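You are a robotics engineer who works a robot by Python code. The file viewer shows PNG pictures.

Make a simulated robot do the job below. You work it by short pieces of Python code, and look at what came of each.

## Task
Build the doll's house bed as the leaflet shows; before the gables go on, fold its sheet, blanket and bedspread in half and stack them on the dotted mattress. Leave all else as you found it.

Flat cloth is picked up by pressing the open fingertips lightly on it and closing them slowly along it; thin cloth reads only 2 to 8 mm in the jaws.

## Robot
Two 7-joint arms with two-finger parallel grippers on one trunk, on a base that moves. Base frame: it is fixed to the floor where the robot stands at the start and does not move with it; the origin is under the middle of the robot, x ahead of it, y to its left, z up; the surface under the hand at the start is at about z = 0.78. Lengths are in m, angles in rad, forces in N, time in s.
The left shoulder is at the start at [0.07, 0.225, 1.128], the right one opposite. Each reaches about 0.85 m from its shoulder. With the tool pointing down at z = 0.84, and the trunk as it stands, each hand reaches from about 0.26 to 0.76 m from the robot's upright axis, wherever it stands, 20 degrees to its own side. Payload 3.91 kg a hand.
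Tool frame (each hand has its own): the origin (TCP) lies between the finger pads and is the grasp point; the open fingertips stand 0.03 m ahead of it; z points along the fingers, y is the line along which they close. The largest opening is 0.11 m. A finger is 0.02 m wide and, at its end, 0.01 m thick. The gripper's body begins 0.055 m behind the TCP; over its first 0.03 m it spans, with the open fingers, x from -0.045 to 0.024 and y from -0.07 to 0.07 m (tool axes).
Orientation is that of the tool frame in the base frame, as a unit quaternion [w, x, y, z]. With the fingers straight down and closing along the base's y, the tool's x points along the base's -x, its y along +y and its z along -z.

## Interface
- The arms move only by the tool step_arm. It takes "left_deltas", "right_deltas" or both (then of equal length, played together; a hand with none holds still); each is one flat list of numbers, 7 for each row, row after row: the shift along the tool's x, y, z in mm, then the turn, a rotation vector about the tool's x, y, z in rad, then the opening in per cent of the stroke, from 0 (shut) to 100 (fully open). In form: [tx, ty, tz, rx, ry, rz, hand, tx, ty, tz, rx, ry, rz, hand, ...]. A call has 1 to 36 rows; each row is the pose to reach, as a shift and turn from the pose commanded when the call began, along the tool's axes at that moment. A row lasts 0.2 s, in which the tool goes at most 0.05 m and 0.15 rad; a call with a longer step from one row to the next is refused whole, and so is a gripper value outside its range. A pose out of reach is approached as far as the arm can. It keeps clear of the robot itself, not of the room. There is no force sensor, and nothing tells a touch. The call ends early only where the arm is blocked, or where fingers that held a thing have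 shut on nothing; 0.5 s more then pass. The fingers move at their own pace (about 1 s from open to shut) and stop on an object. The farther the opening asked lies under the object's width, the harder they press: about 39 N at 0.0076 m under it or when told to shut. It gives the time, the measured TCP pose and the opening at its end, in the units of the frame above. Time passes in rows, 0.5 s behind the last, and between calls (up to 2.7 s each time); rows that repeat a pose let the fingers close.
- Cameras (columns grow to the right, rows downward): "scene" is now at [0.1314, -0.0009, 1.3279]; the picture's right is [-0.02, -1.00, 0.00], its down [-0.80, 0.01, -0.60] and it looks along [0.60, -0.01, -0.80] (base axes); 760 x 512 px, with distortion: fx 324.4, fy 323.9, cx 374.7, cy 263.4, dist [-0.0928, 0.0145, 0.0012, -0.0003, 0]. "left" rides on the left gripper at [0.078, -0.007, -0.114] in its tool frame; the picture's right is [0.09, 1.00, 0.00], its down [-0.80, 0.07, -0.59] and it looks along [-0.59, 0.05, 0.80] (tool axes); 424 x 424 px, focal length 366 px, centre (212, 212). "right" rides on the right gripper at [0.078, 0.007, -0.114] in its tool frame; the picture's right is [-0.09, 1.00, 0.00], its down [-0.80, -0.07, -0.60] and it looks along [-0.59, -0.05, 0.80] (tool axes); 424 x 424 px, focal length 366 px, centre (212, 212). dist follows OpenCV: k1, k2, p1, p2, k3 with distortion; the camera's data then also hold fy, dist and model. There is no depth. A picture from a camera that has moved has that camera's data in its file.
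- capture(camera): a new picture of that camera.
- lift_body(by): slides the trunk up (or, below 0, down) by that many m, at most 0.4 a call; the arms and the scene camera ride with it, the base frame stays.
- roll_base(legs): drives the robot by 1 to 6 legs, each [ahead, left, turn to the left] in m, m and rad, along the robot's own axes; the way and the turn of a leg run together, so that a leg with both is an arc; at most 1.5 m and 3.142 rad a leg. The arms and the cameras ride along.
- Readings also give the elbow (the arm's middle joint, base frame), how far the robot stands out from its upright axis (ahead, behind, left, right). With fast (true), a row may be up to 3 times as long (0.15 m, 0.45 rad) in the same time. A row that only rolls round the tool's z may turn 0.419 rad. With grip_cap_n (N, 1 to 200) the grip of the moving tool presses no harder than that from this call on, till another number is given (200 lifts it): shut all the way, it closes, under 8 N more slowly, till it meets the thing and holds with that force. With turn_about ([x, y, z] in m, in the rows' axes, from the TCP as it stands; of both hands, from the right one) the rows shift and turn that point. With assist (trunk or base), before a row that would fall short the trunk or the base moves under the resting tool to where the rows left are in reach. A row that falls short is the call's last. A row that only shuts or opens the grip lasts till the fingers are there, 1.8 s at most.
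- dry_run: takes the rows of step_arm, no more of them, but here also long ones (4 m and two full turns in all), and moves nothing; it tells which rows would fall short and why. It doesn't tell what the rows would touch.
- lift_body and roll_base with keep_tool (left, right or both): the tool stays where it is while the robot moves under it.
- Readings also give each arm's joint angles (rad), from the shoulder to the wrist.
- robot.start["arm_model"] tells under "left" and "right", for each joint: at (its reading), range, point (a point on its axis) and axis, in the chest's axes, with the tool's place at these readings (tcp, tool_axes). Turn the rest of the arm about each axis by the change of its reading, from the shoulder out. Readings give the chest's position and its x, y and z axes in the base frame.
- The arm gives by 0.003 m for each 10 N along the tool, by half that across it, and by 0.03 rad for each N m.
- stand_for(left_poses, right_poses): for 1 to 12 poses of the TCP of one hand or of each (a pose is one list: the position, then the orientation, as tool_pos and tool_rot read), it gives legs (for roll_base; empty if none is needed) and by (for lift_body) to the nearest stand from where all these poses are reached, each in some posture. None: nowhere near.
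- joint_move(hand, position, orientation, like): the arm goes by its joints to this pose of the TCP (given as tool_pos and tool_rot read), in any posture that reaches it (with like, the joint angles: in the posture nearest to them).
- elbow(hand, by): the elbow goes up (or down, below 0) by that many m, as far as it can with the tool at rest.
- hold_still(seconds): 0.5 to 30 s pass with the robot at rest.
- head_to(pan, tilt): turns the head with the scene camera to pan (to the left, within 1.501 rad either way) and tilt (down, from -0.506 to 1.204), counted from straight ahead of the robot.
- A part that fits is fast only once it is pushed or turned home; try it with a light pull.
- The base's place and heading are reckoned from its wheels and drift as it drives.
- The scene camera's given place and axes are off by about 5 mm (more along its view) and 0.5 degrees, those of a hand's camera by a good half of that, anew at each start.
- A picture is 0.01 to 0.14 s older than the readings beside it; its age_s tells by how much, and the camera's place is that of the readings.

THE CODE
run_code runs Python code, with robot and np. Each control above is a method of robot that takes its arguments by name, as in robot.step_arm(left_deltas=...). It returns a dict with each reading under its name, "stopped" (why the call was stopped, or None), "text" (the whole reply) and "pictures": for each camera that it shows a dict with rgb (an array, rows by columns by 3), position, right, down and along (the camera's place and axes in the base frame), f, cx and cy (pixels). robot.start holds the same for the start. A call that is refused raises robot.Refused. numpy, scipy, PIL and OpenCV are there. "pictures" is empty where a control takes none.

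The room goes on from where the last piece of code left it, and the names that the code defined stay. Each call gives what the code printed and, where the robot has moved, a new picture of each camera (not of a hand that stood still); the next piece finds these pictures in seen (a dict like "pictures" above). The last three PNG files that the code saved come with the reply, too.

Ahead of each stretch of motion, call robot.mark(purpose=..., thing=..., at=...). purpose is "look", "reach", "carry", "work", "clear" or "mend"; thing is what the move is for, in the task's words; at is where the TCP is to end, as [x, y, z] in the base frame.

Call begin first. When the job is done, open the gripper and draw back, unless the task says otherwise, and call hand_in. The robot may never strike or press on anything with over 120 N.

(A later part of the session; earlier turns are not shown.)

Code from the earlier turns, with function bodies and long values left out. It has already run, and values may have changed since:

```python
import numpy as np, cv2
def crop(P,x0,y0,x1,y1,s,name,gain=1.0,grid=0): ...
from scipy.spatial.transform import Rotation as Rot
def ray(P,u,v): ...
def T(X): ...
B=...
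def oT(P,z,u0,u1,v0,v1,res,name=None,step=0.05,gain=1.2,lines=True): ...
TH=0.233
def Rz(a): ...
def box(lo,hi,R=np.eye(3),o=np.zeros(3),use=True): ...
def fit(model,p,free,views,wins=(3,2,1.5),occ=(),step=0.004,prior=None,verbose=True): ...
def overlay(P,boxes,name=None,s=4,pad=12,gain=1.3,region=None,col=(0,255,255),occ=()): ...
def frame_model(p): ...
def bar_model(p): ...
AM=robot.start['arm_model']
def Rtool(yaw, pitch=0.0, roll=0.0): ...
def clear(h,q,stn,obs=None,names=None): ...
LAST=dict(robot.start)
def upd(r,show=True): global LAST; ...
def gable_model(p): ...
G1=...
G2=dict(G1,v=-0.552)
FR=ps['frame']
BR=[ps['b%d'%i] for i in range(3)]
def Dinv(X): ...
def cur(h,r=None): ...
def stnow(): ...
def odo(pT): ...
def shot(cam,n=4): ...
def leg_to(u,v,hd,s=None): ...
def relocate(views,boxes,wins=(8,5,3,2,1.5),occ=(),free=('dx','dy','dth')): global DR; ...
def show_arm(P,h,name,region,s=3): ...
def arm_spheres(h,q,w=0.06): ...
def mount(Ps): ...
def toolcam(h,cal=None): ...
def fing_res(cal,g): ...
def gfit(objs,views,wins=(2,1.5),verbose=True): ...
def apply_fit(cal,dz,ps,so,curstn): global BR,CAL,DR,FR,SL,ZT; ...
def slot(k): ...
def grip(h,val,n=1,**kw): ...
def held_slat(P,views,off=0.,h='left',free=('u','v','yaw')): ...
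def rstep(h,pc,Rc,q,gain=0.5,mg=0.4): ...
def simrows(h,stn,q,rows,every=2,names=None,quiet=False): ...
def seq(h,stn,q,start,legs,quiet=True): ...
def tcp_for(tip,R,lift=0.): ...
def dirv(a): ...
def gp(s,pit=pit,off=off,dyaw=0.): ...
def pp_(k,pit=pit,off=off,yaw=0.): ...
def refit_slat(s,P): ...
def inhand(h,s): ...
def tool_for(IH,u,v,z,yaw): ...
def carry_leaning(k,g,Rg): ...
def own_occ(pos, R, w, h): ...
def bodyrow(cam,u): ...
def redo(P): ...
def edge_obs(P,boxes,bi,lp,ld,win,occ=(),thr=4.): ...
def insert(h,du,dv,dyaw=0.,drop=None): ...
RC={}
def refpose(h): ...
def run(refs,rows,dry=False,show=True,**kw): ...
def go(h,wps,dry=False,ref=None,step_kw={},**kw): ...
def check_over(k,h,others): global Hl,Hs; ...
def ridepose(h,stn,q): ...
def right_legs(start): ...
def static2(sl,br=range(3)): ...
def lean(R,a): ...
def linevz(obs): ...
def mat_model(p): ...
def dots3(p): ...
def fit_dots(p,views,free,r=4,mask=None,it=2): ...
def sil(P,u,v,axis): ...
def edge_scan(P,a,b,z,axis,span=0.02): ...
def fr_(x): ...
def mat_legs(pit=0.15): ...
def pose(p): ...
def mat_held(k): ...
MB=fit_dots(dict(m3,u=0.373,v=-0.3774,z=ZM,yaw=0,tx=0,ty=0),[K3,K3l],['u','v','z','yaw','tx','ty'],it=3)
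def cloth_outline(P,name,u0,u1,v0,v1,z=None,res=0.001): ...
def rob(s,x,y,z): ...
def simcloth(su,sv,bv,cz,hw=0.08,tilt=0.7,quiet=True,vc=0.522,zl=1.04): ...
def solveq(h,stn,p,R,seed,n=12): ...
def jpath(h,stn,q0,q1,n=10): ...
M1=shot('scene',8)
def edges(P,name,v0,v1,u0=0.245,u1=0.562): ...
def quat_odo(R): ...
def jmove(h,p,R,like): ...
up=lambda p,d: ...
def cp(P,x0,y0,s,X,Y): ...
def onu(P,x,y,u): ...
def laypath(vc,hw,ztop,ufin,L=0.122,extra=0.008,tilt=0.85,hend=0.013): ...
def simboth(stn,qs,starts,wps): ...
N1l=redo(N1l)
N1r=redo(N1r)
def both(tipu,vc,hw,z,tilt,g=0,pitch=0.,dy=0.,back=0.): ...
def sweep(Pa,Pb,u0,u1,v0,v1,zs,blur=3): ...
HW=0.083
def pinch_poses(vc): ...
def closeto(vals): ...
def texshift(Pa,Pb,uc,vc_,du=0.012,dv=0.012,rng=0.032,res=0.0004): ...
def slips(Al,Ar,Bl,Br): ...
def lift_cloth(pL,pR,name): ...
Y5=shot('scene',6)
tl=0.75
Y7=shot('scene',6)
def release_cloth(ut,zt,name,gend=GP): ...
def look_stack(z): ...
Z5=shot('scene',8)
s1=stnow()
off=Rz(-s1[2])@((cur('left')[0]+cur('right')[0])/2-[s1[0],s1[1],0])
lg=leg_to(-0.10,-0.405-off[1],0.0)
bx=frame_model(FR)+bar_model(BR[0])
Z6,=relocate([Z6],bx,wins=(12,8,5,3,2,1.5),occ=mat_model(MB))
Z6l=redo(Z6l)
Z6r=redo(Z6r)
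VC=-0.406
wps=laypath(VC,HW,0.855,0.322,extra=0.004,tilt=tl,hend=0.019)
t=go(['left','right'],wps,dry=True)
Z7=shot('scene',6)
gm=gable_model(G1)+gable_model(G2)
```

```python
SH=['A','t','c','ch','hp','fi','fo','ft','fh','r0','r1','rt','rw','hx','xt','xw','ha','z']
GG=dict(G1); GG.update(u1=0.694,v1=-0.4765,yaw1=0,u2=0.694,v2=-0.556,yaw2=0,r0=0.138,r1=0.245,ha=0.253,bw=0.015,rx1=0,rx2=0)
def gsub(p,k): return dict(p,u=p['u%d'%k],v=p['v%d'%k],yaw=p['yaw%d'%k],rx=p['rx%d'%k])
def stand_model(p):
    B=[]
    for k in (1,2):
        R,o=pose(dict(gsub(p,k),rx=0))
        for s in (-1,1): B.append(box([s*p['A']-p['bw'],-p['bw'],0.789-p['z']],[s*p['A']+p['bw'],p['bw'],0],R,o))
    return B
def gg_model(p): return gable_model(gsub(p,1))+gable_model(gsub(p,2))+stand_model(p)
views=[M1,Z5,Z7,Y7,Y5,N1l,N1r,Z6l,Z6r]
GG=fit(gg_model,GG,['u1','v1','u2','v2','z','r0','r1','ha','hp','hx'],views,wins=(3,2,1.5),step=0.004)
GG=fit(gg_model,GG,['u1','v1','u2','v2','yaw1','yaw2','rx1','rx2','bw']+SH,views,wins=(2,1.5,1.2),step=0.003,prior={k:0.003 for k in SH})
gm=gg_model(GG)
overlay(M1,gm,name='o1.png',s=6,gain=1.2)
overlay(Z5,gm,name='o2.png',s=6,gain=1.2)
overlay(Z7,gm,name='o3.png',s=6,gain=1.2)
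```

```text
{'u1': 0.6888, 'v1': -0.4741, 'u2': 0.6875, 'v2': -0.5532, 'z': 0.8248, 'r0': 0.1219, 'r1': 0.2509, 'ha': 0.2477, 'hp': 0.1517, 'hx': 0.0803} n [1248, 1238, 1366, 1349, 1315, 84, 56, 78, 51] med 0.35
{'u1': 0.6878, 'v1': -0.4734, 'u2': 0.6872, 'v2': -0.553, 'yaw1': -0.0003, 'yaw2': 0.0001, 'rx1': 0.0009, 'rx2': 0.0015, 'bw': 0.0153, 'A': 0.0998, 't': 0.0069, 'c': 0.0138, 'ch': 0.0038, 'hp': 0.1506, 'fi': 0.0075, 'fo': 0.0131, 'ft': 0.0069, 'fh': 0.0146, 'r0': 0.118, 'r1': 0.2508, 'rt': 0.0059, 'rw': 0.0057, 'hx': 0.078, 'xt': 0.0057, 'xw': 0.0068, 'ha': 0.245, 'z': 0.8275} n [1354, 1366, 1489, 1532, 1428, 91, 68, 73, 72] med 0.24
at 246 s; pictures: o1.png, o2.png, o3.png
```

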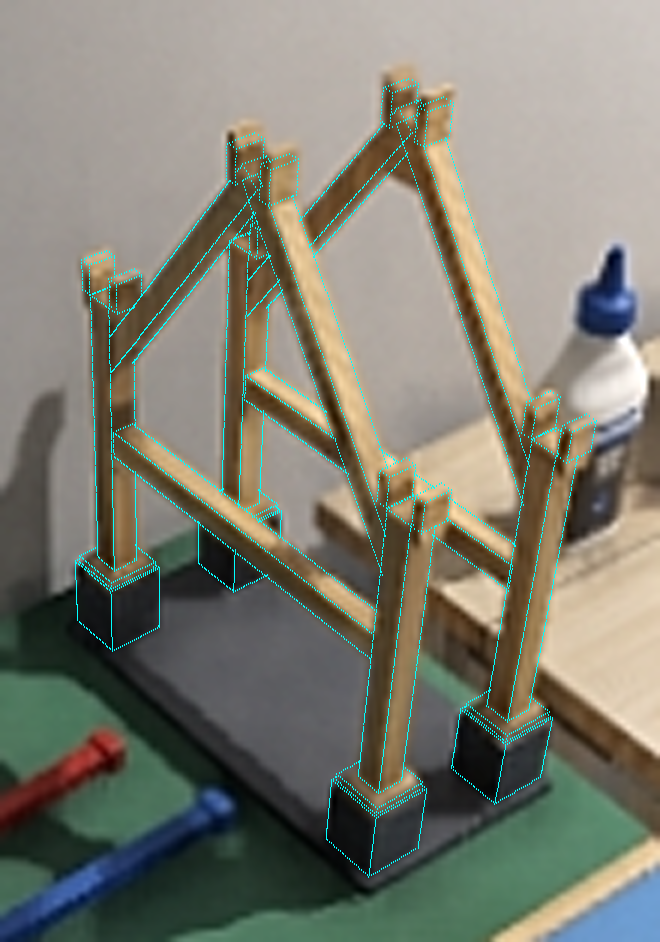

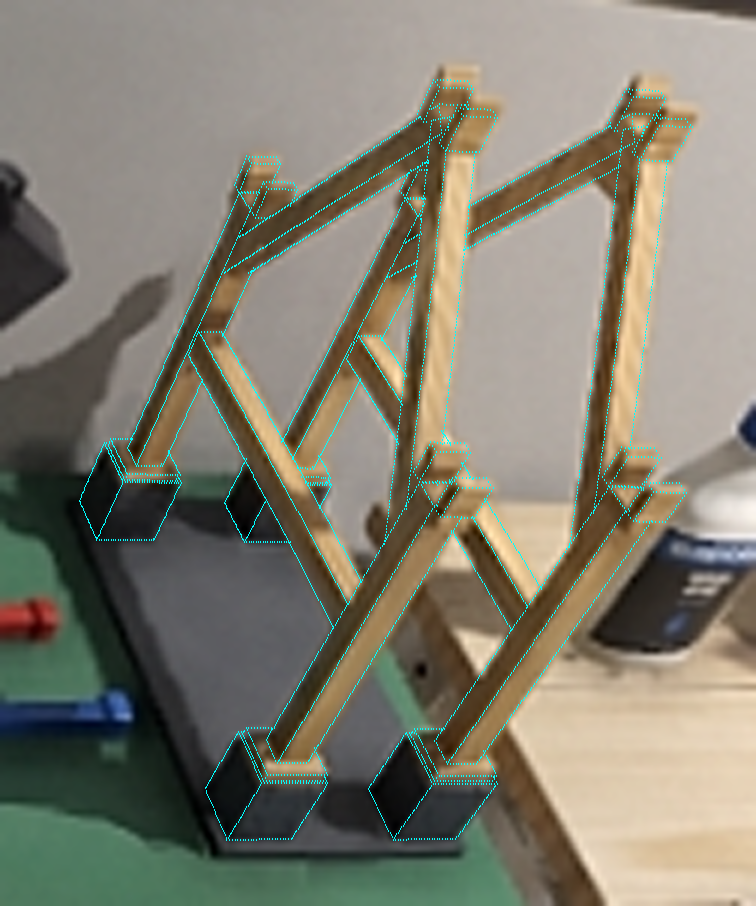

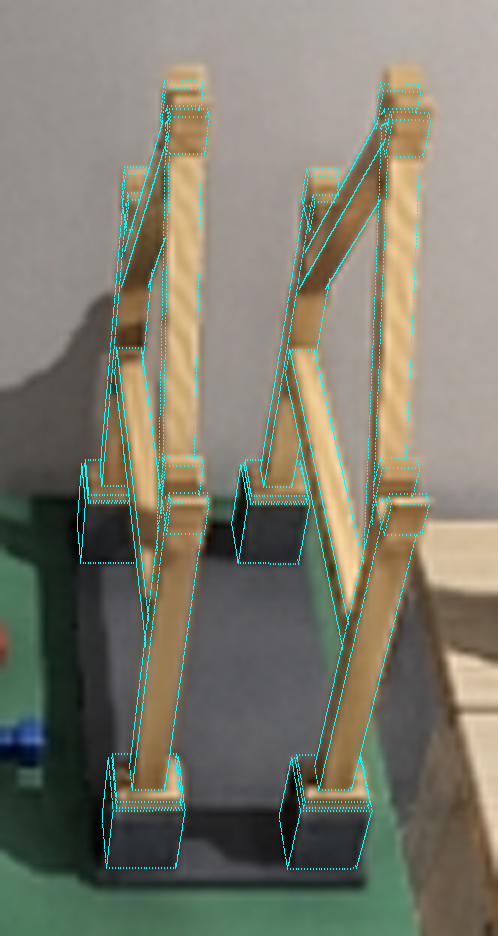

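```python
Lf=shot('scene',8)
crop(Z5,360,0,480,125,8,'o1.png',2.0)
crop(B,400,150,620,380,4,'o2.png',1.5)
crop(M1,360,90,460,240,7,'o3.png',1.3)
```

```text
at 246 s; pictures: o1.png, o2.png, o3.png
```

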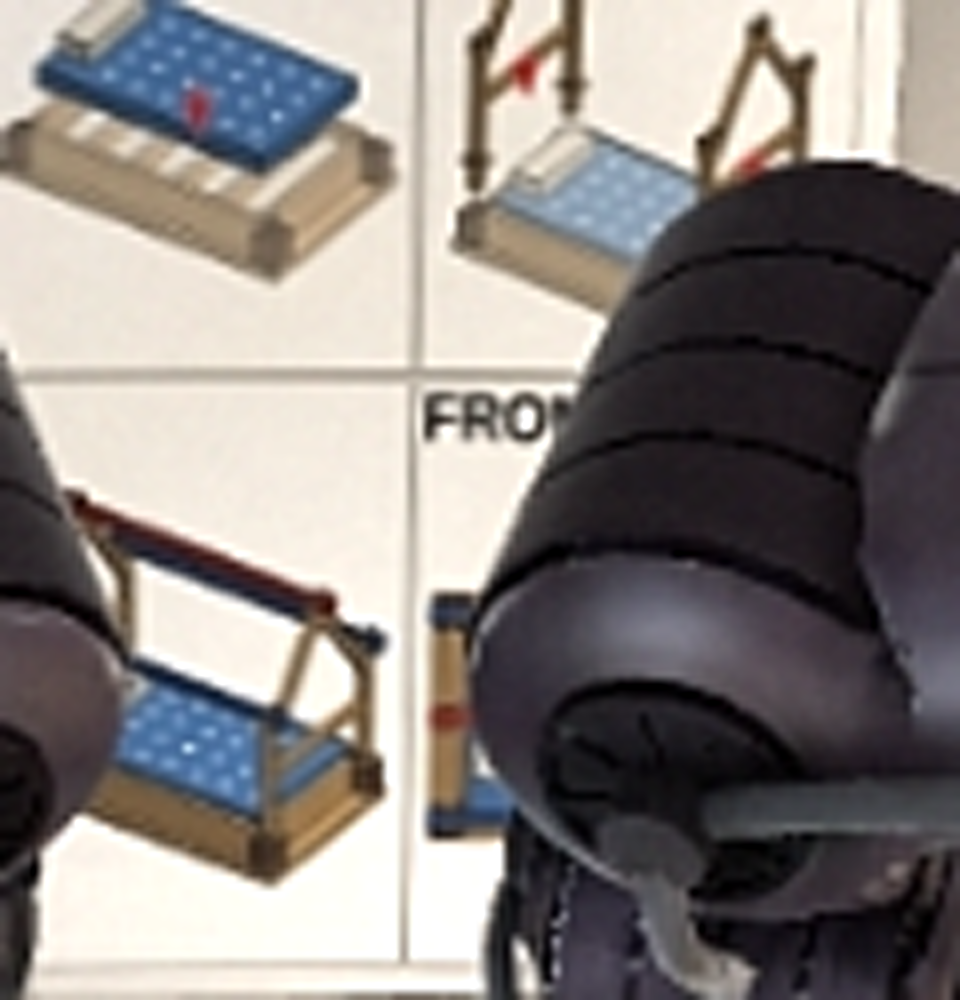

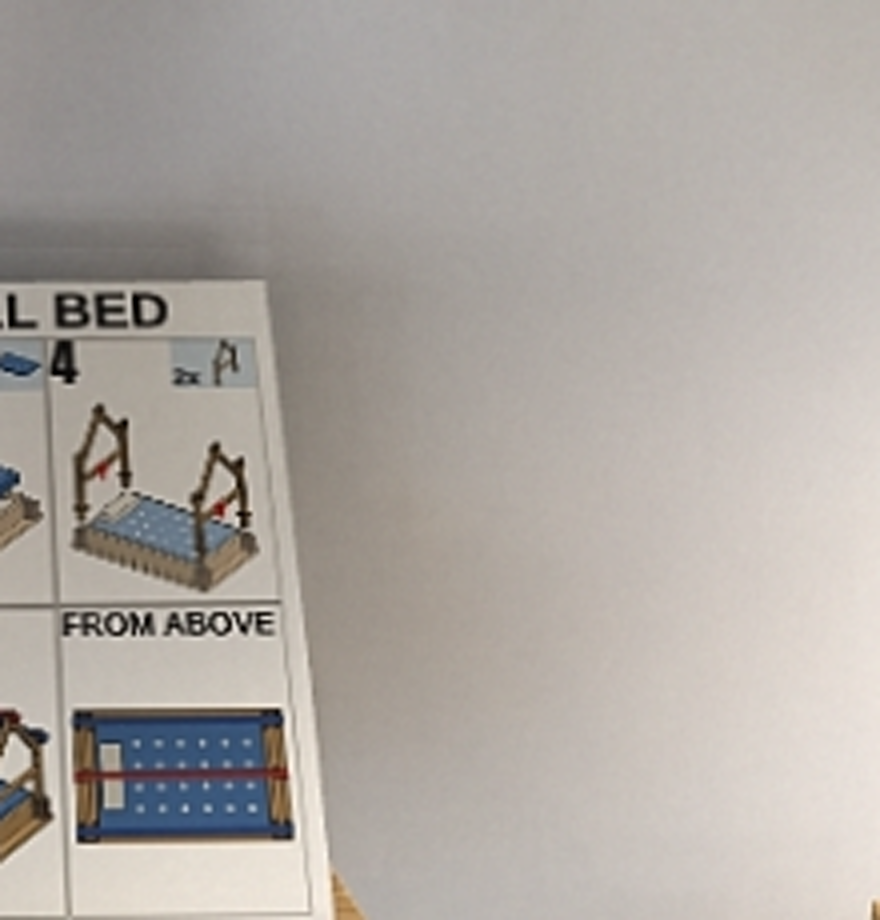

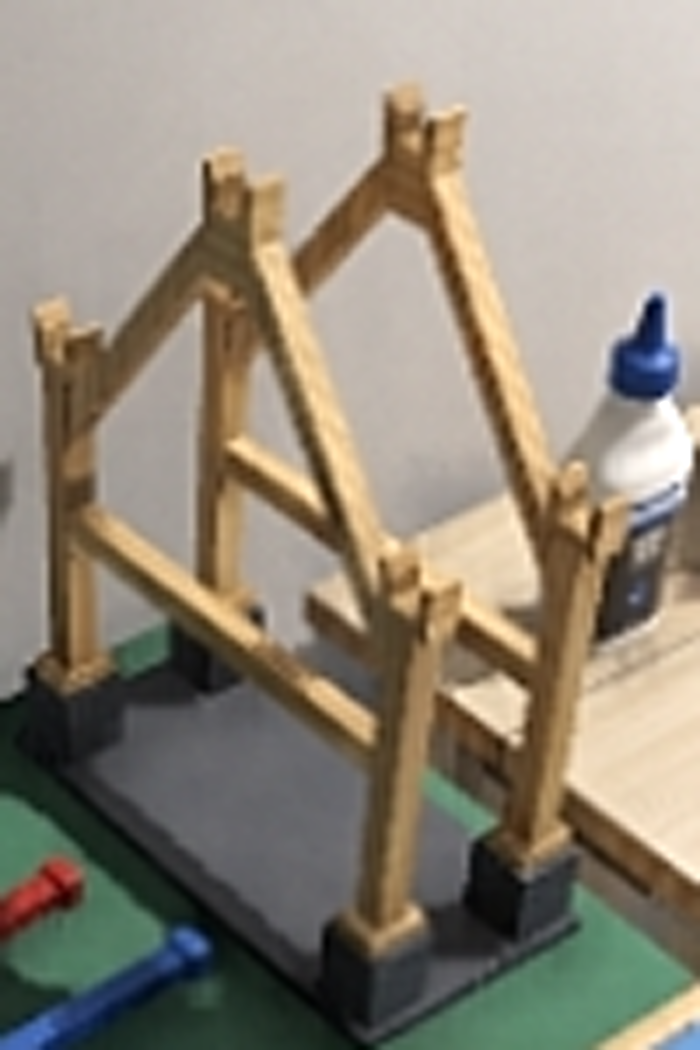

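```python
SOCK={1:(FR['u'],FR['v']+0.175),2:(FR['u'],FR['v']-0.175)}; print(FR,SOCK)
def margin(h,q):
    rg=AM[h]['_rg']; m=np.minimum(q-rg[:,0],rg[:,1]-q); m[3]=min(q[3]-0.6,rg[3,1]-q[3]); return m
def trypose(h,stn,p,R,seed):
    q,e=solveq(h,stn,np.array(p),R,seed,6); return q,e,margin(h,q).min()
seed=[1.9,0.4,-2.1,1.5,-1.1,0.4,-0.3]
for h,k in (('right',2),('left',1),('right',1)):
    for a in (0,0.3):
        R=lean(Rtool(0),a)
        for cz in (1.245,1.36):
            out=[]
            for su in (-0.10,-0.05,0.0,0.05):
                stn=(su,-0.377,0,cz)
                q,e,m=trypose(h,stn,[0.6875,GG['v%d'%k],1.075],R,seed)
                q2,e2,m2=trypose(h,stn,[*SOCK[k],1.08],R,seed); q3,e3,m3=trypose(h,stn,[*SOCK[k],1.17],R,seed)
                out.append('%.2f: pick %s place %s/%s'%(su,'%.2f'%m if e<1e-3 else 'X','%.2f'%m2 if e2<1e-3 else 'X','%.2f'%m3 if e3<1e-3 else 'X'))
            print(h,k,a,cz,' | '.join(out))
```

```text
{'u': np.float64(0.3729318916648883), 'v': np.float64(-0.37740478893126117), 'z': np.float64(0.7808225069590854), 'yaw': np.float64(-0.0011391934217165878), 'ba': np.float64(0.11938532093335072), 'bb': np.float64(0.1948679453575555), 'bz': np.float64(0.01487997125136147), 'ri': np.float64(0.09606607718234411), 'ro': np.float64(0.10796865855754394), 'rl': np.float64(0.15939363421786826), 'rz': np.float64(0.060110330261809765), 'li': np.float64(0.07840563873474307), 'lz': np.float64(0.03231948237094755), 'lt': 0.02, 'pitch': np.float64(0.06194894116932238), 'sw': np.float64(0.012466950311145144), 'sz': np.float64(0.04128902098008141), 'el': np.float64(0.08444366237295974), 'ei': np.float64(0.15922878035386787), 'eo': np.float64(0.17131542791538137), 'ka': np.float64(0.10006035861955959), 'kb': np.float64(0.17503420278638443), 'ko':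 np.float64(0.015456411109731963), 'ki': np.float64(0.007583116537725442), 'kz': np.float64(0.05027727679752267)} {1: (np.float64(0.3729318916648883), np.float64(-0.20240478893126118)), 2: (np.float64(0.3729318916648883), np.float64(-0.5524047889312611))}
right 2 0 1.245 -0.10: pick X place 0.29/0.23 | -0.05: pick X place 0.30/0.23 | 0.00: pick X place 0.26/0.21 | 0.05: pick 0.18 place 0.07/0.17
right 2 0 1.36 -0.10: pick X place 0.35/0.30 | -0.05: pick X place 0.34/0.31 | 0.00: pick X place 0.30/0.25 | 0.05: pick 0.27 place 0.13/0.07
right 2 0.3 1.245 -0.10: pick X place 0.34/0.29 | -0.05: pick -0.19 place 0.23/0.25 | 0.00: pick 0.36 place 0.05/0.14 | 0.05: pick 0.37 place X/X
right 2 0.3 1.36 -0.10: pick X place 0.40/0.35 | -0.05: pick -0.21 place 0.29/0.23 | 0.00: pick 0.40 place 0.11/0.05 | 0.05: pick 0.40 place X/X
left 1 0 1.245 -0.10: pick X place 0.29/0.23 | -0.05: pick X place 0.30/0.23 | 0.00: pick X place 0.26/0.21 | 0.05: pick X place 0.07/0.17
left 1 0 1.36 -0.10: pick X place 0.35/0.31 | -0.05: pick X place 0.34/0.31 | 0.00: pick X place 0.30/0.25 | 0.05: pick X place 0.13/0.07
left 1 0.3 1.245 -0.10: pick X place 0.34/0.29 | -0.05: pick X place 0.23/0.25 | 0.00: pick X place 0.05/0.14 | 0.05: pick X place X/X
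left 1 0.3 1.36 -0.10: pick X place 0.40/0.35 | -0.05: pick X place 0.29/0.23 | 0.00: pick X place 0.11/0.05 | 0.05: pick X place X/X
right 1 0 1.245 -0.10: pick X place X/X | -0.05: pick X place 0.01/0.00 | 0.00: pick X place 0.06/0.07 | 0.05: pick 0.15 place 0.08/0.12
right 1 0 1.36 -0.10: pick X place X/X | -0.05: pick X place 0.00/0.01 | 0.00: pick X place 0.02/0.05 | 0.05: pick 0.15 place 0.03/0.07
right 1 0.3 1.245 -0.10: pick X place 0.01/0.00 | -0.05: pick -0.22 place 0.03/0.05 | 0.00: pick 0.32 place 0.04/0.08 | 0.05: pick 0.38 place 0.02/0.10
right 1 0.3 1.36 -0.10: pick X place 0.00/0.01 | -0.05: pick -0.30 place 0.00/0.03 | 0.00: pick 0.29 place 0.00/0.02 | 0.05: pick 0.40 place 0.00/0.00
at 246 s; pictures: none, as the robot has not moved
```

```python
RG=lean(Rtool(0),0.15); RLK=Rtool(np.pi/2,-0.49)
s1=stnow(); SP=(0.03,-0.362,0.0,1.245); S2_=(-0.08,-0.377,0.0,1.245); S1_=(-0.08,-0.027,0.0,1.245)
lk=np.array([0.453+0.007,-0.055,0.962])   # left look pose, robot coords
eL=rob(s1,*lk); eR=rob(s1,0.645,-0.191,1.15)
ut,zt=0.322,0.874
w2=[both(ut,VC,HW,zt,tl,18,dy=0.009)+({'t':2},),both(ut,VC,HW+0.0005,zt,tl,20,dy=0.010)+({'t':1.5},),both(ut,VC,HW+0.002,zt,tl,20,dy=0.010,back=0.035)+({'v':0.014},),
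    ((np.array([0.315,-0.335,0.965]),lean(Rtool(np.pi/2,-0.1),0.35),20),(np.array([0.34,-0.535,1.0]),lean(Rtool(-1.2),0.4),30),{'v':0.03}),
    ((eL,Rz(s1[2])@RLK,20),(eR,Rz(s1[2])@RG,40),{'v':0.035})]
qs={h:np.array(LAST[h+'_joint angles']) for h in('left','right')}
r=simboth(s1,qs,{h:cur(h) for h in qs},w2); qL=r['left'][0]; qR_=r['right'][0]
print(go(['left','right'],w2,dry=True))
print('left at pick',{a:round(float(b),3) for a,b in clear('left',qL,SP).items() if b<0.15})
st=ridepose('right',SP,qR_); print(st[0])
g2=np.array([0.6872,-0.553,1.075])
q,st=seq('right',SP,qR_,st,[[(g2,RG,40)],[(up(g2,0.05),RG,0),([0.60,-0.552,1.17],RG,0),(rob(SP,0.453,-0.175,1.17),RG,0)]],True)
st=ridepose('right',S2_,q); q,st=seq('right',S2_,q,st,[[([*SOCK[2],1.07],RG,0)],[([*SOCK[2],1.15],RG,40),(rob(S2_,0.645,-0.111,1.15),RG,40)]],True)
st=ridepose('right',SP,q); g1=np.array([0.6878,-0.4734,1.075])
q,st=seq('right',SP,q,st,[[(g1,RG,40)],[(up(g1,0.11),RG,0)]],True)
```

```text
n 16 end [ 1.83  0.35 -2.06  1.75 -0.64  0.25  1.47] maxe 0.000 elb [0.35 0.31 0.07] {'bed': 0.068, 'table': 0.123, 'gables': 0.177}
  n 22 end [ 2.19  0.22 -2.36  1.03 -1.23  0.74 -0.83] maxe 0.000 elb [ 0.31 -0.28  0.16] {'bed': 0.068, 'table': 0.123, 'bench': 0.125}
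every row is in reach
left at pick {'shelf': 0.125, 'gables': 0.082, 'gabtop': 0.118}
[ 0.675 -0.553  1.151]
  n 4 end [ 2.03  0.26 -2.28  1.02 -1.18  0.58 -0.81] maxe 0.000 elb [ 0.34 -0.29  0.12] {'gabtop': 0.035, 'wall': 0.06, 'gables': 0.135}
  n 9 end [ 2.62  0.61 -2.26  1.98 -1.2   0.61 -0.34] maxe 0.000 elb [ 0.2  -0.39  0.22] {'gabtop': 0.045, 'wall': 0.06, 'gables': 0.145}
  n 5 end [ 2.37  0.68 -2.24  2.06 -1.14  0.33 -0.28] maxe 0.000 elb [ 0.24 -0.4   0.17] {'gabtop': 0.217, 'gables': 0.231, 'bed': 0.279}
  n 10 end [ 2.17  0.05 -2.35  0.96 -1.2   0.8  -0.69] maxe 0.000 elb [ 0.32 -0.23  0.16] {'gabtop': 0.14, 'wall': 0.182, 'gables': 0.212}
  n 4 end [ 2.01  0.08 -2.28  0.93 -1.16  0.63 -0.69] maxe 0.000 elb [ 0.34 -0.23  0.12] {'gabtop': 0.035, 'wall': 0.059, 'gables': 0.135}
  n 5 end [ 2.18 -0.07 -2.48  0.76 -1.25  0.98 -0.8 ] maxe 0.000 elb [ 0.32 -0.19  0.16] {'gabtop': 0.045, 'wall': 0.059, 'gables': 0.145}
at 246 s; pictures: scene
```

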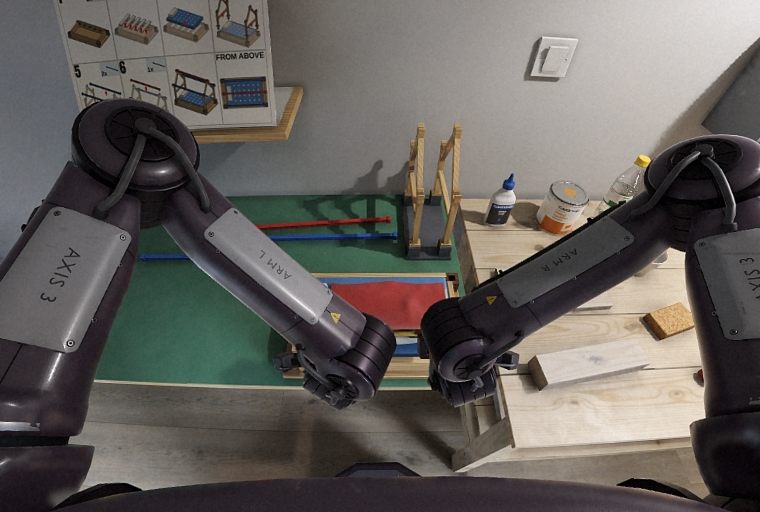

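```python
robot.mark(purpose='clear',thing='bedspread',at=odo(eR))
go(['left','right'],w2)
Z8=shot('scene',8); Z8l=shot('left',3); Z8r=shot('right',3)
a=oT(Z8,0.861,0.22,0.52,-0.60,-0.16,0.0004,'o1.png',step=0.025,gain=1.0)
a=oT(Z8r,0.861,0.22,0.52,-0.60,-0.16,0.0004,'o2.png',step=0.025,gain=1.0)
```

```text
left joints allow a turn about the tool's z of: [4.712, -1.745]
right joints allow a turn about the tool's z of: [3.84, -2.269]
left n 22 [ 0.3588 -0.4297  0.9621] err mm [-0.5 -0.3  0.1] mrad [-2. -2. -3.] w 0.0208 q [1.791, 0.379, -2.004, 1.759, -0.696, 0.213, 1.447] elb [ 0.247 -0.055  1.3  ] {'bed': 0.165, 'gables': 0.181} cz 1.2454
right n 22 [ 0.5443 -0.5654  1.1509] err mm [-0.6 -0.9  0.9] mrad [ 2. -1. -1.] w 0.0428 q [2.211, 0.25, -2.335, 1.066, -1.241, 0.709, -0.819] elb [ 0.213 -0.66   1.41 ] {'gabtop': 0.159, 'wall': 0.207} cz 1.2454
at 251 s; pictures: scene, right, left, o1.png, o2.png
```

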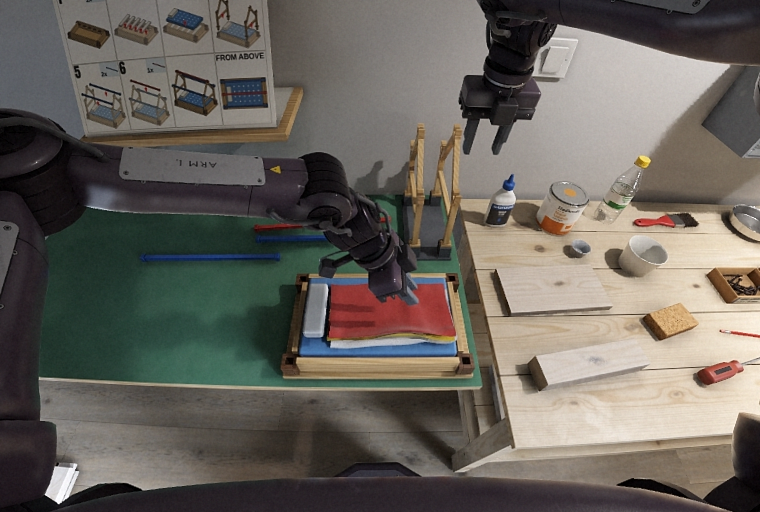

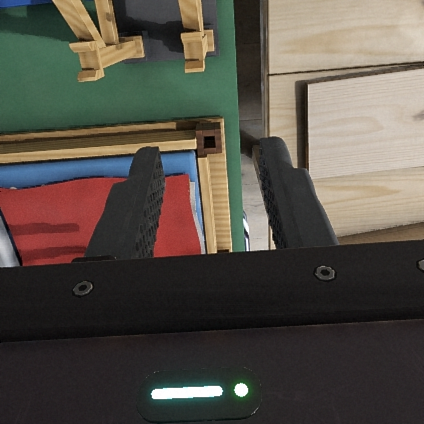

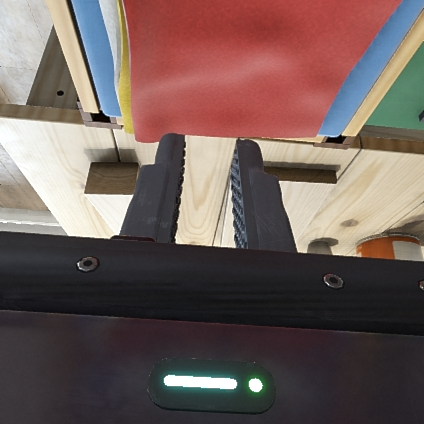

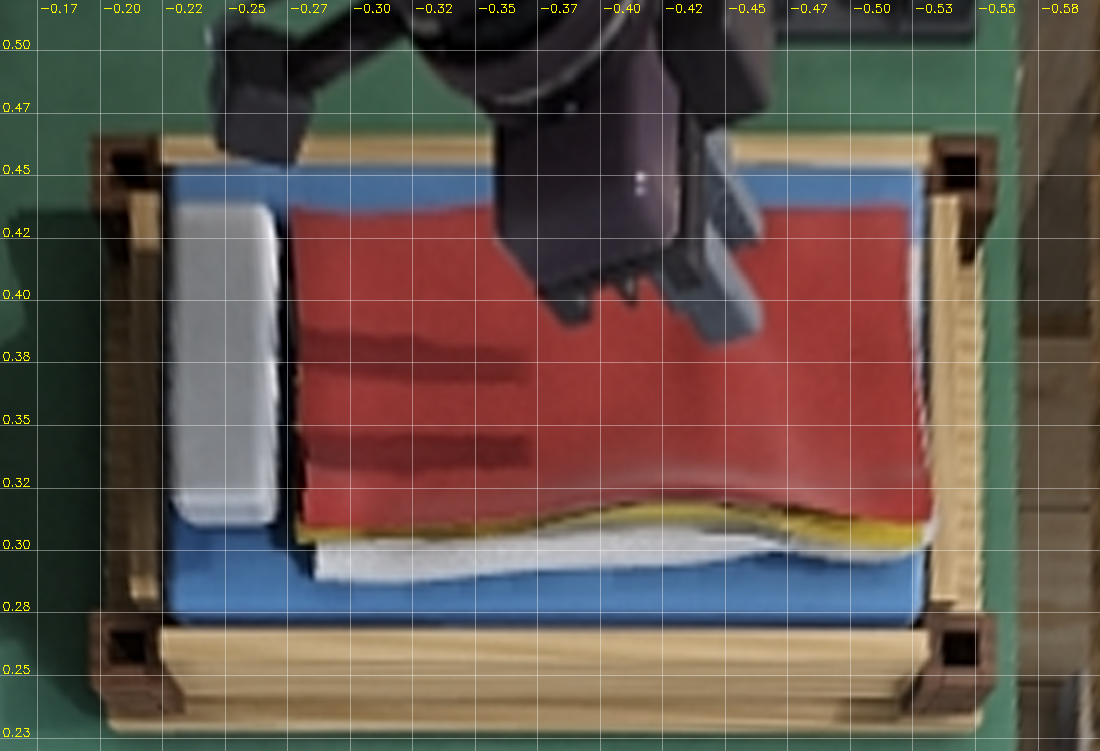

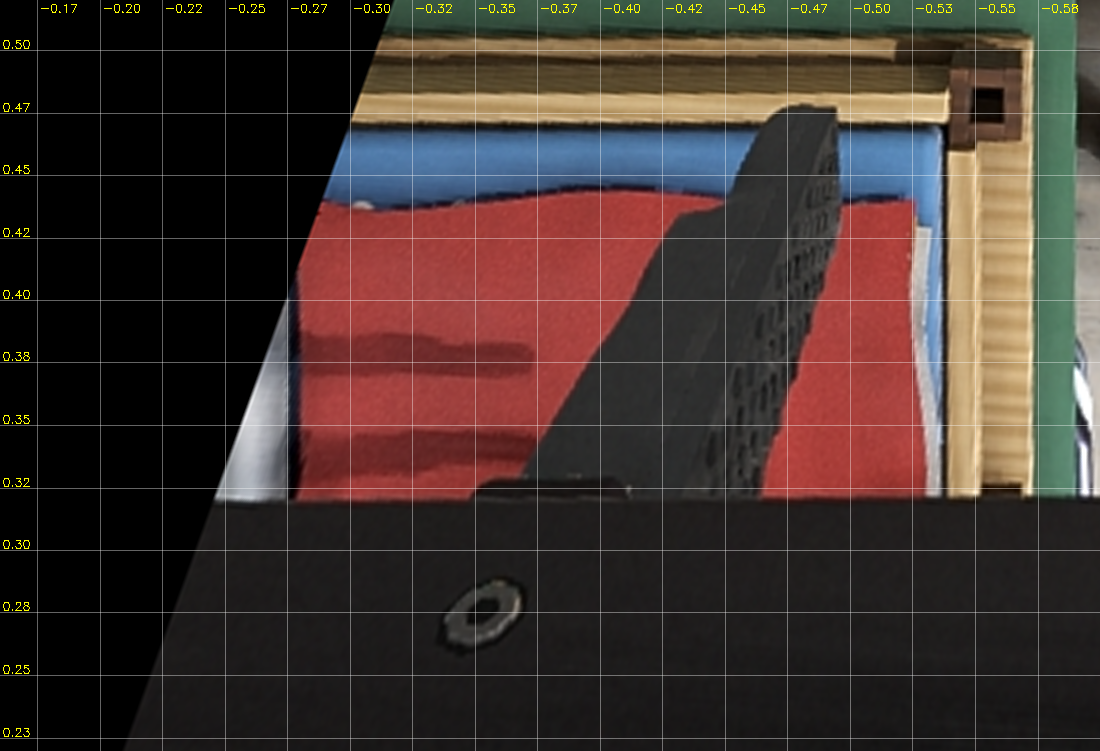

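```python
lg=leg_to(*SP[:3]); print(lg)
robot.mark(purpose='reach',thing='gable',at=odo(g2))
upd(robot.roll_base(legs=[lg])); RC.clear()
Ga=shot('scene',8); Gar=shot('right',4); Gal=shot('left',3)
bx=frame_model(FR)+sum([bar_model(BR[i]) for i in range(3)],[])
Ga,=relocate([Ga],bx,wins=(8,5,3,2,1.5),occ=mat_model(MB))
Gar=redo(Gar); Gal=redo(Gal)
overlay(Gar,gg_model(GG),name='o1.png',s=3,gain=1.0,region=(0,0,424,280))
overlay(Ga,gg_model(GG),name='o2.png',s=5,gain=1.0)
print(cur('right')[0],stnow())
```

```text
[0.1299379314634556, 0.014421497948020218, -0.004834843863062352]
left [ 0.4885 -0.4153  0.9618] z [ 0.002 -0.473 -0.881] x [ 0.002  0.881 -0.473] w 0.0208 q [1.791, 0.379, -2.004, 1.761, -0.696, 0.213, 1.447]
right [ 0.6741 -0.5515  1.1505] z [ 0.151  0.    -0.989] x [ 0.989 -0.     0.151] w 0.0428 q [2.211, 0.25, -2.335, 1.065, -1.243, 0.71, -0.819]
stn [ 0.0304 -0.3607  0.0013  1.2454] t 253.2
{'dx': -0.002, 'dy': 0.0002, 'dth': -0.0008} n [659] med 0.21
DR [ 0.0041  0.0011 -0.0016]
[ 0.6762 -0.5519  1.1505] (np.float64(0.03240310984635587), np.float64(-0.3616305374619064), np.float64(0.0021244867320867537), np.float64(1.2454))
at 253 s; pictures: scene, right, left, o1.png, o2.png
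```

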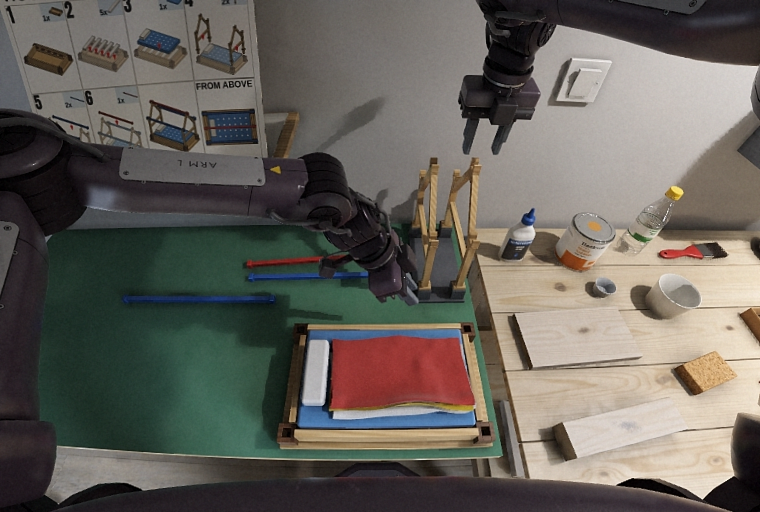

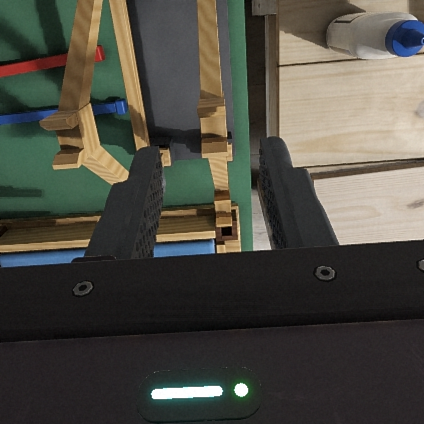

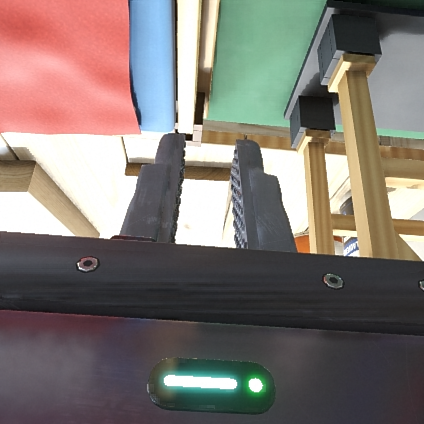

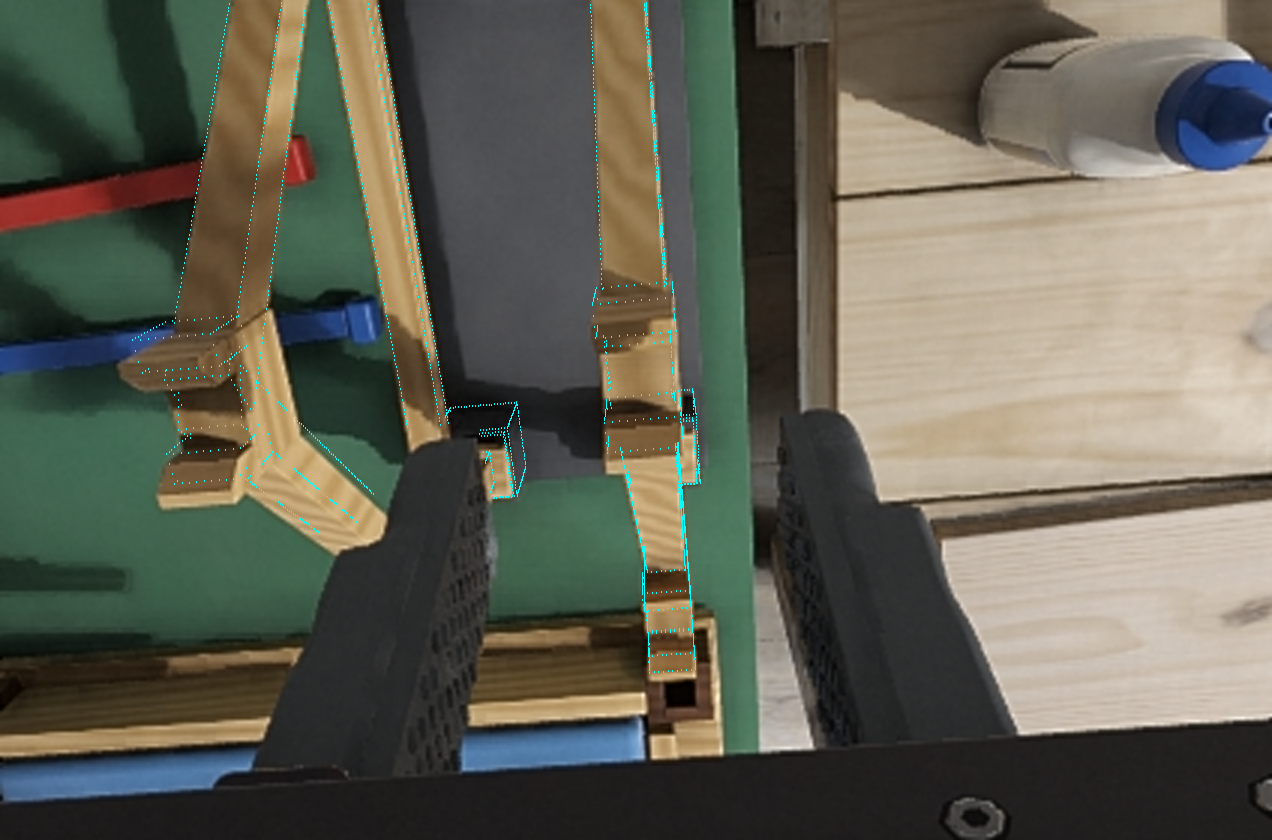

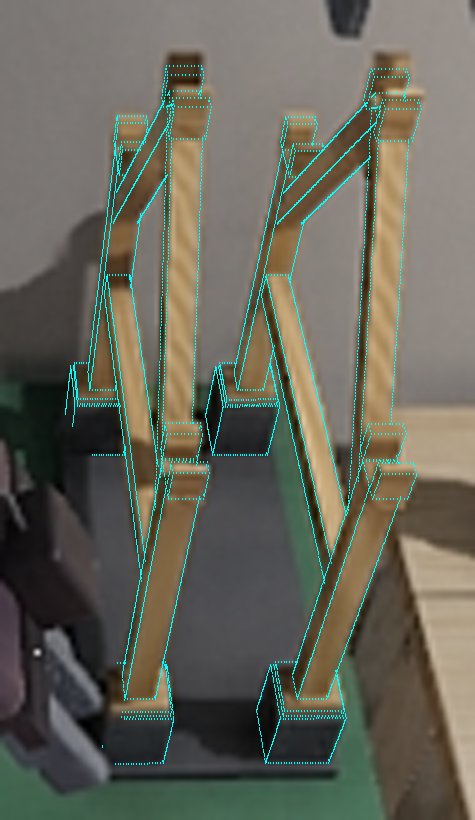

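```python
def gable_model(p):
    R,o=pose(p); R=R@Rot.from_rotvec([p.get('rx',0),p.get('ry',0),0]).as_matrix(); B=[]; A=p['A']; t=p['t']
    def fork(a,z):
        for s in (-1,1):
            B.append(box([a+s*p['fi'],-p['ft'],z],[a+s*p['fo'],p['ft'],z+p['fh']],R,o))
            d=np.array([s*np.sin(p['fa']*100),0,np.cos(p['fa']*100)]); Rr=np.stack([d,[0,1,0],np.cross(d,[0,1,0])],1)
            w=(p['fo']-p['fi'])/2; p0=np.array([a+s*p['fi'],0,z+p['fh']])+w*np.array([s*d[2],0,-abs(d[0])])
            B.append(box([0,-p['ft'],-w],[p['fl'],p['ft'],w],R@Rr,o+R@p0))
    for s in (-1,1):
        B.append(box([s*A-p['c'],-p['c'],0],[s*A+p['c'],p['c'],p['ch']],R,o))
        B.append(box([s*A-t,-t,p['ch']],[s*A+t,t,p['hp']],R,o))
        if p.get('peg',0)>0: B.append(box([s*A-p['pw'],-p['pw'],-p['peg']],[s*A+p['pw'],p['pw'],0],R,o))
        fork(s*A,p['hp'])
        p0=np.array([s*A,0,p['r0']]); p1=np.array([0,0,p['r1']]); d=p1-p0; L=np.linalg.norm(d); d/=L
        Rr=np.stack([d,[0,1,0],np.cross(d,[0,1,0])],1)
        B.append(box([0.005,-p['rt'],-p['rw']],[L-0.016,p['rt'],p['rw']],R@Rr,o+R@p0))
    B.append(box([-A+t,-p['xt'],p['hx']-p['xw']],[A-t,p['xt'],p['hx']+p['xw']],R,o))
    B.append(box([-p['aw'],-p['at'],p['a0']],[p['aw'],p['at'],p['ha']],R,o))
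    fork(0,p['ha'])
    return B
GG.update(fi=0.0065,fo=0.0105,fh=0.012,fa=0.005,fl=0.010,aw=0.014,at=0.007,a0=0.222,ha=0.250,hp=0.150,ch=0.005,c=0.012,z=0.8265,r0=0.119,r1=0.252)
SH=['A','t','c','ch','hp','fi','fo','ft','fh','fa','fl','r0','r1','rt','rw','hx','xt','xw','ha','aw','at','a0','z']
views=[M1,Z5,Z7,Y5,Z8,Z8r,Ga,Gar,Gal,Z6l,Z6r]
GG=fit(gg_model,GG,['u1','v1','u2','v2','yaw1','yaw2','rx1','rx2','bw']+SH,views,wins=(4,3,2,1.5,1.2),step=0.002,prior={k:0.003 for k in SH})
overlay(Gar,gg_model(GG),name='o1.png',s=5,gain=1.0,region=(20,60,260,240))
overlay(Z8r,gg_model(GG),name='o2.png',s=6,gain=1.0,region=(50,0,240,100))
overlay(Gal,gg_model(GG),name='o3.png',s=5,gain=1.0,region=(270,0,424,180))
```

```text
{'u1': 0.6862, 'v1': -0.4731, 'u2': 0.6865, 'v2': -0.5531, 'yaw1': -0.0031, 'yaw2': -0.0021, 'rx1': 0.0009, 'rx2': 0.0014, 'bw': 0.0153, 'A': 0.1005, 't': 0.007, 'c': 0.0141, 'ch': 0.0035, 'hp': 0.1492, 'fi': 0.0071, 'fo': 0.0072, 'ft': 0.0071, 'fh': 0.0111, 'fa': 0.0087, 'fl': 0.0062, 'r0': 0.1159, 'r1': 0.2507, 'rt': 0.006, 'rw': 0.0057, 'hx': 0.0776, 'xt': 0.0059, 'xw': 0.0067, 'ha': 0.2493, 'aw': 0.017, 'at': 0.0062, 'a0': 0.2234, 'z': 0.8285} n [2268, 2271, 2479, 2340, 2329, 612, 2391, 1039, 424, 239, 188] med 0.33
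at 253 s; pictures: o1.png, o2.png, o3.png
```

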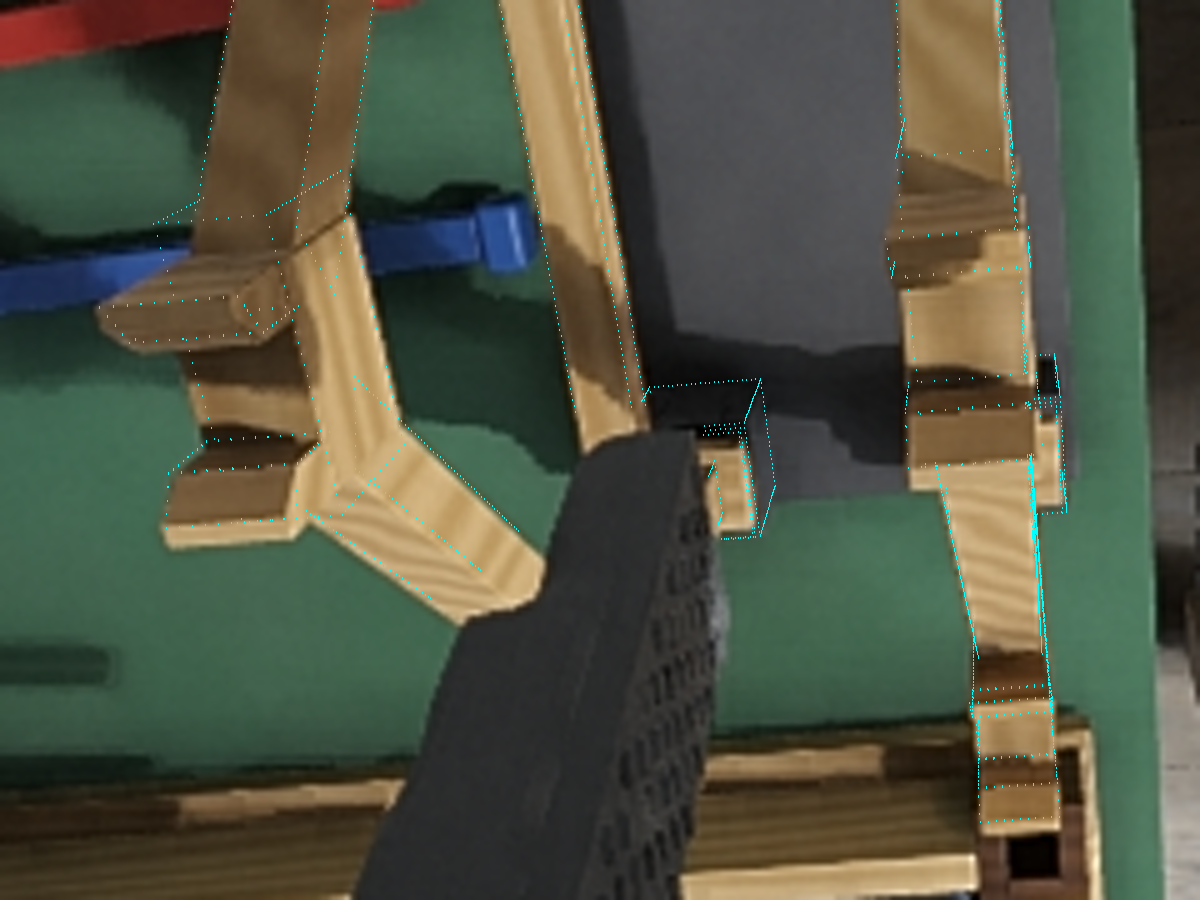

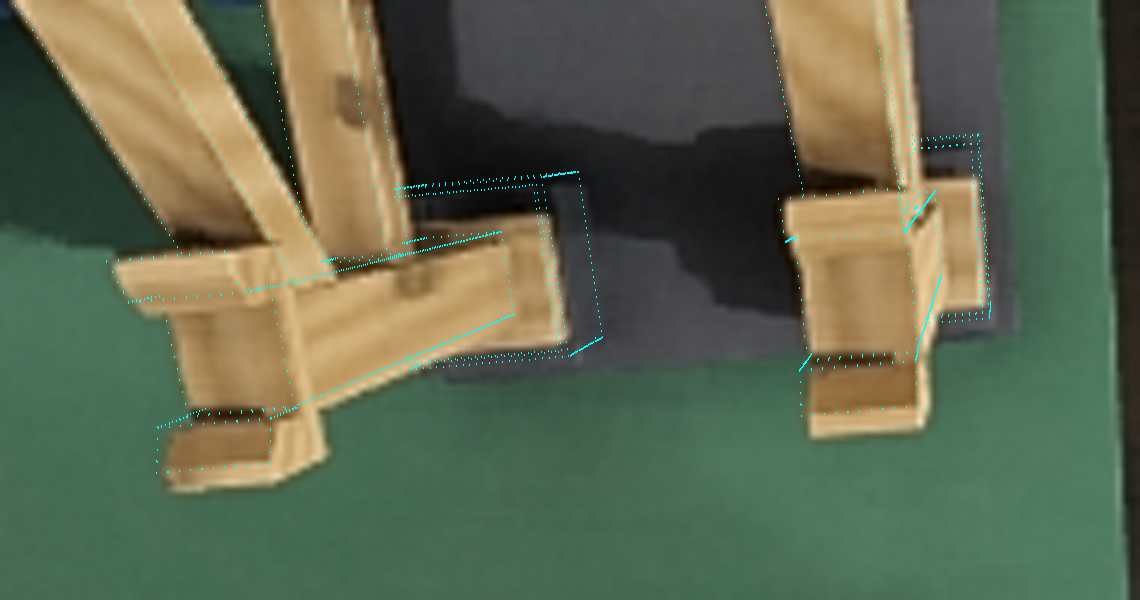

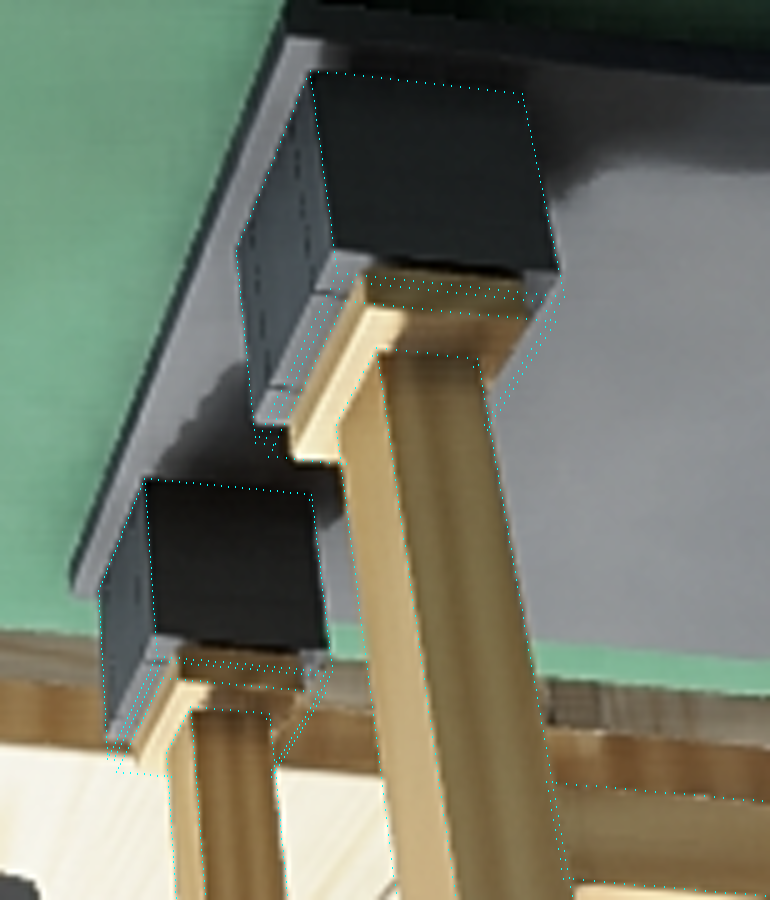

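```python
def gable_model(p):
    R,o=pose(p); R=R@Rot.from_rotvec([p.get('rx',0),p.get('ry',0),0]).as_matrix(); B=[]; A=p['A']; t=p['t']
    def fork(a,z):
        for s in (-1,1):
            B.append(box([a+s*p['fi'],-p['ft'],z],[a+s*(p['fi']+p['fw']),p['ft'],z+p['fh']],R,o))
            d=np.array([s*np.sin(p['fa']*100),0,np.cos(p['fa']*100)]); Rr=np.stack([d,[0,1,0],np.cross(d,[0,1,0])],1)
            w=p['fw2']/2; p0=np.array([a+s*p['fi'],0,z+p['fh']])+w*np.array([s*d[2],0,-abs(d[0])])
            B.append(box([0,-p['ft'],-w],[p['fl'],p['ft'],w],R@Rr,o+R@p0))
    for s in (-1,1):
        B.append(box([s*A-p['c'],-p['cv'],0],[s*A+p['c'],p['cv'],p['ch']],R,o))
        B.append(box([s*A-t,-t,p['ch']],[s*A+t,t,p['hp']],R,o))
        if p.get('peg',0)>0: B.append(box([s*A-p['pw'],-p['pw'],-p['peg']],[s*A+p['pw'],p['pw'],0],R,o))
        fork(s*A,p['hp'])
        p0=np.array([s*A,0,p['r0']]); p1=np.array([0,0,p['r1']]); d=p1-p0; L=np.linalg.norm(d); d/=L
        Rr=np.stack([d,[0,1,0],np.cross(d,[0,1,0])],1)
        B.append(box([0.005,-p['rt'],-p['rw']],[L-0.016,p['rt'],p['rw']],R@Rr,o+R@p0))
    B.append(box([-A+t,-p['xt'],p['hx']-p['xw']],[A-t,p['xt'],p['hx']+p['xw']],R,o))
    B.append(box([-p['aw'],-p['at'],p['a0']],[p['aw'],p['at'],p['ha']],R,o))
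    fork(0,p['ha'])
    return B
def stand_model(p):
    B=[]
    for k in (1,2):
        R,o=pose(dict(gsub(p,k),rx=0))
        for s in (-1,1): B.append(box([s*p['A']-p['bw'],-p['bw'],0.789-p['z']],[s*p['A']+p['bw'],p['bw'],p['bz']-p['z']],R,o))
    return B
def onv(P,x,y,v):
    o=T(np.array(P['position'])); r=Rz(-TH)@ray(P,x,y); return o+r*(v-o[1])/r[1]
for a in ((333,250),(560,270),(310,70),(523,95)): print('block',onv(*cp(Gal,270,0,5,*a),-0.4731+0.0153).round(4))
for cv_ in (0.011,0.013):
    for a in ((360,272),(525,283),(365,307),(530,320)): print('collar',cv_,onv(*cp(Gal,270,0,5,*a),-0.4731+cv_).round(4))
    print('back',onv(*cp(Gal,270,0,5,297,460),-0.4731-cv_).round(4))
for a in ((378,350),(478,360)): print('post',onv(*cp(Gal,270,0,5,*a),-0.4731+0.007).round(4))
```

```text
block [ 0.5705 -0.4578  0.8239]
block [ 0.6013 -0.4578  0.8233]
block [ 0.5706 -0.4578  0.7885]
block [ 0.6013 -0.4578  0.7889]
collar 0.011 [ 0.576  -0.4621  0.8223]
collar 0.011 [ 0.599  -0.4621  0.8212]
collar 0.011 [ 0.576  -0.4621  0.8288]
collar 0.011 [ 0.5987 -0.4621  0.8281]
back [ 0.5745 -0.4841  0.8349]
collar 0.013 [ 0.5749 -0.4601  0.8247]
collar 0.013 [ 0.5976 -0.4601  0.8237]
collar 0.013 [ 0.5749 -0.4601  0.8312]
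collar 0.013 [ 0.5973 -0.4601  0.8305]
back [ 0.5754 -0.4861  0.8329]
post [ 0.5791 -0.4661  0.832 ]
post [ 0.5929 -0.4661  0.832 ]
at 253 s; pictures: none, as the robot has not moved
```

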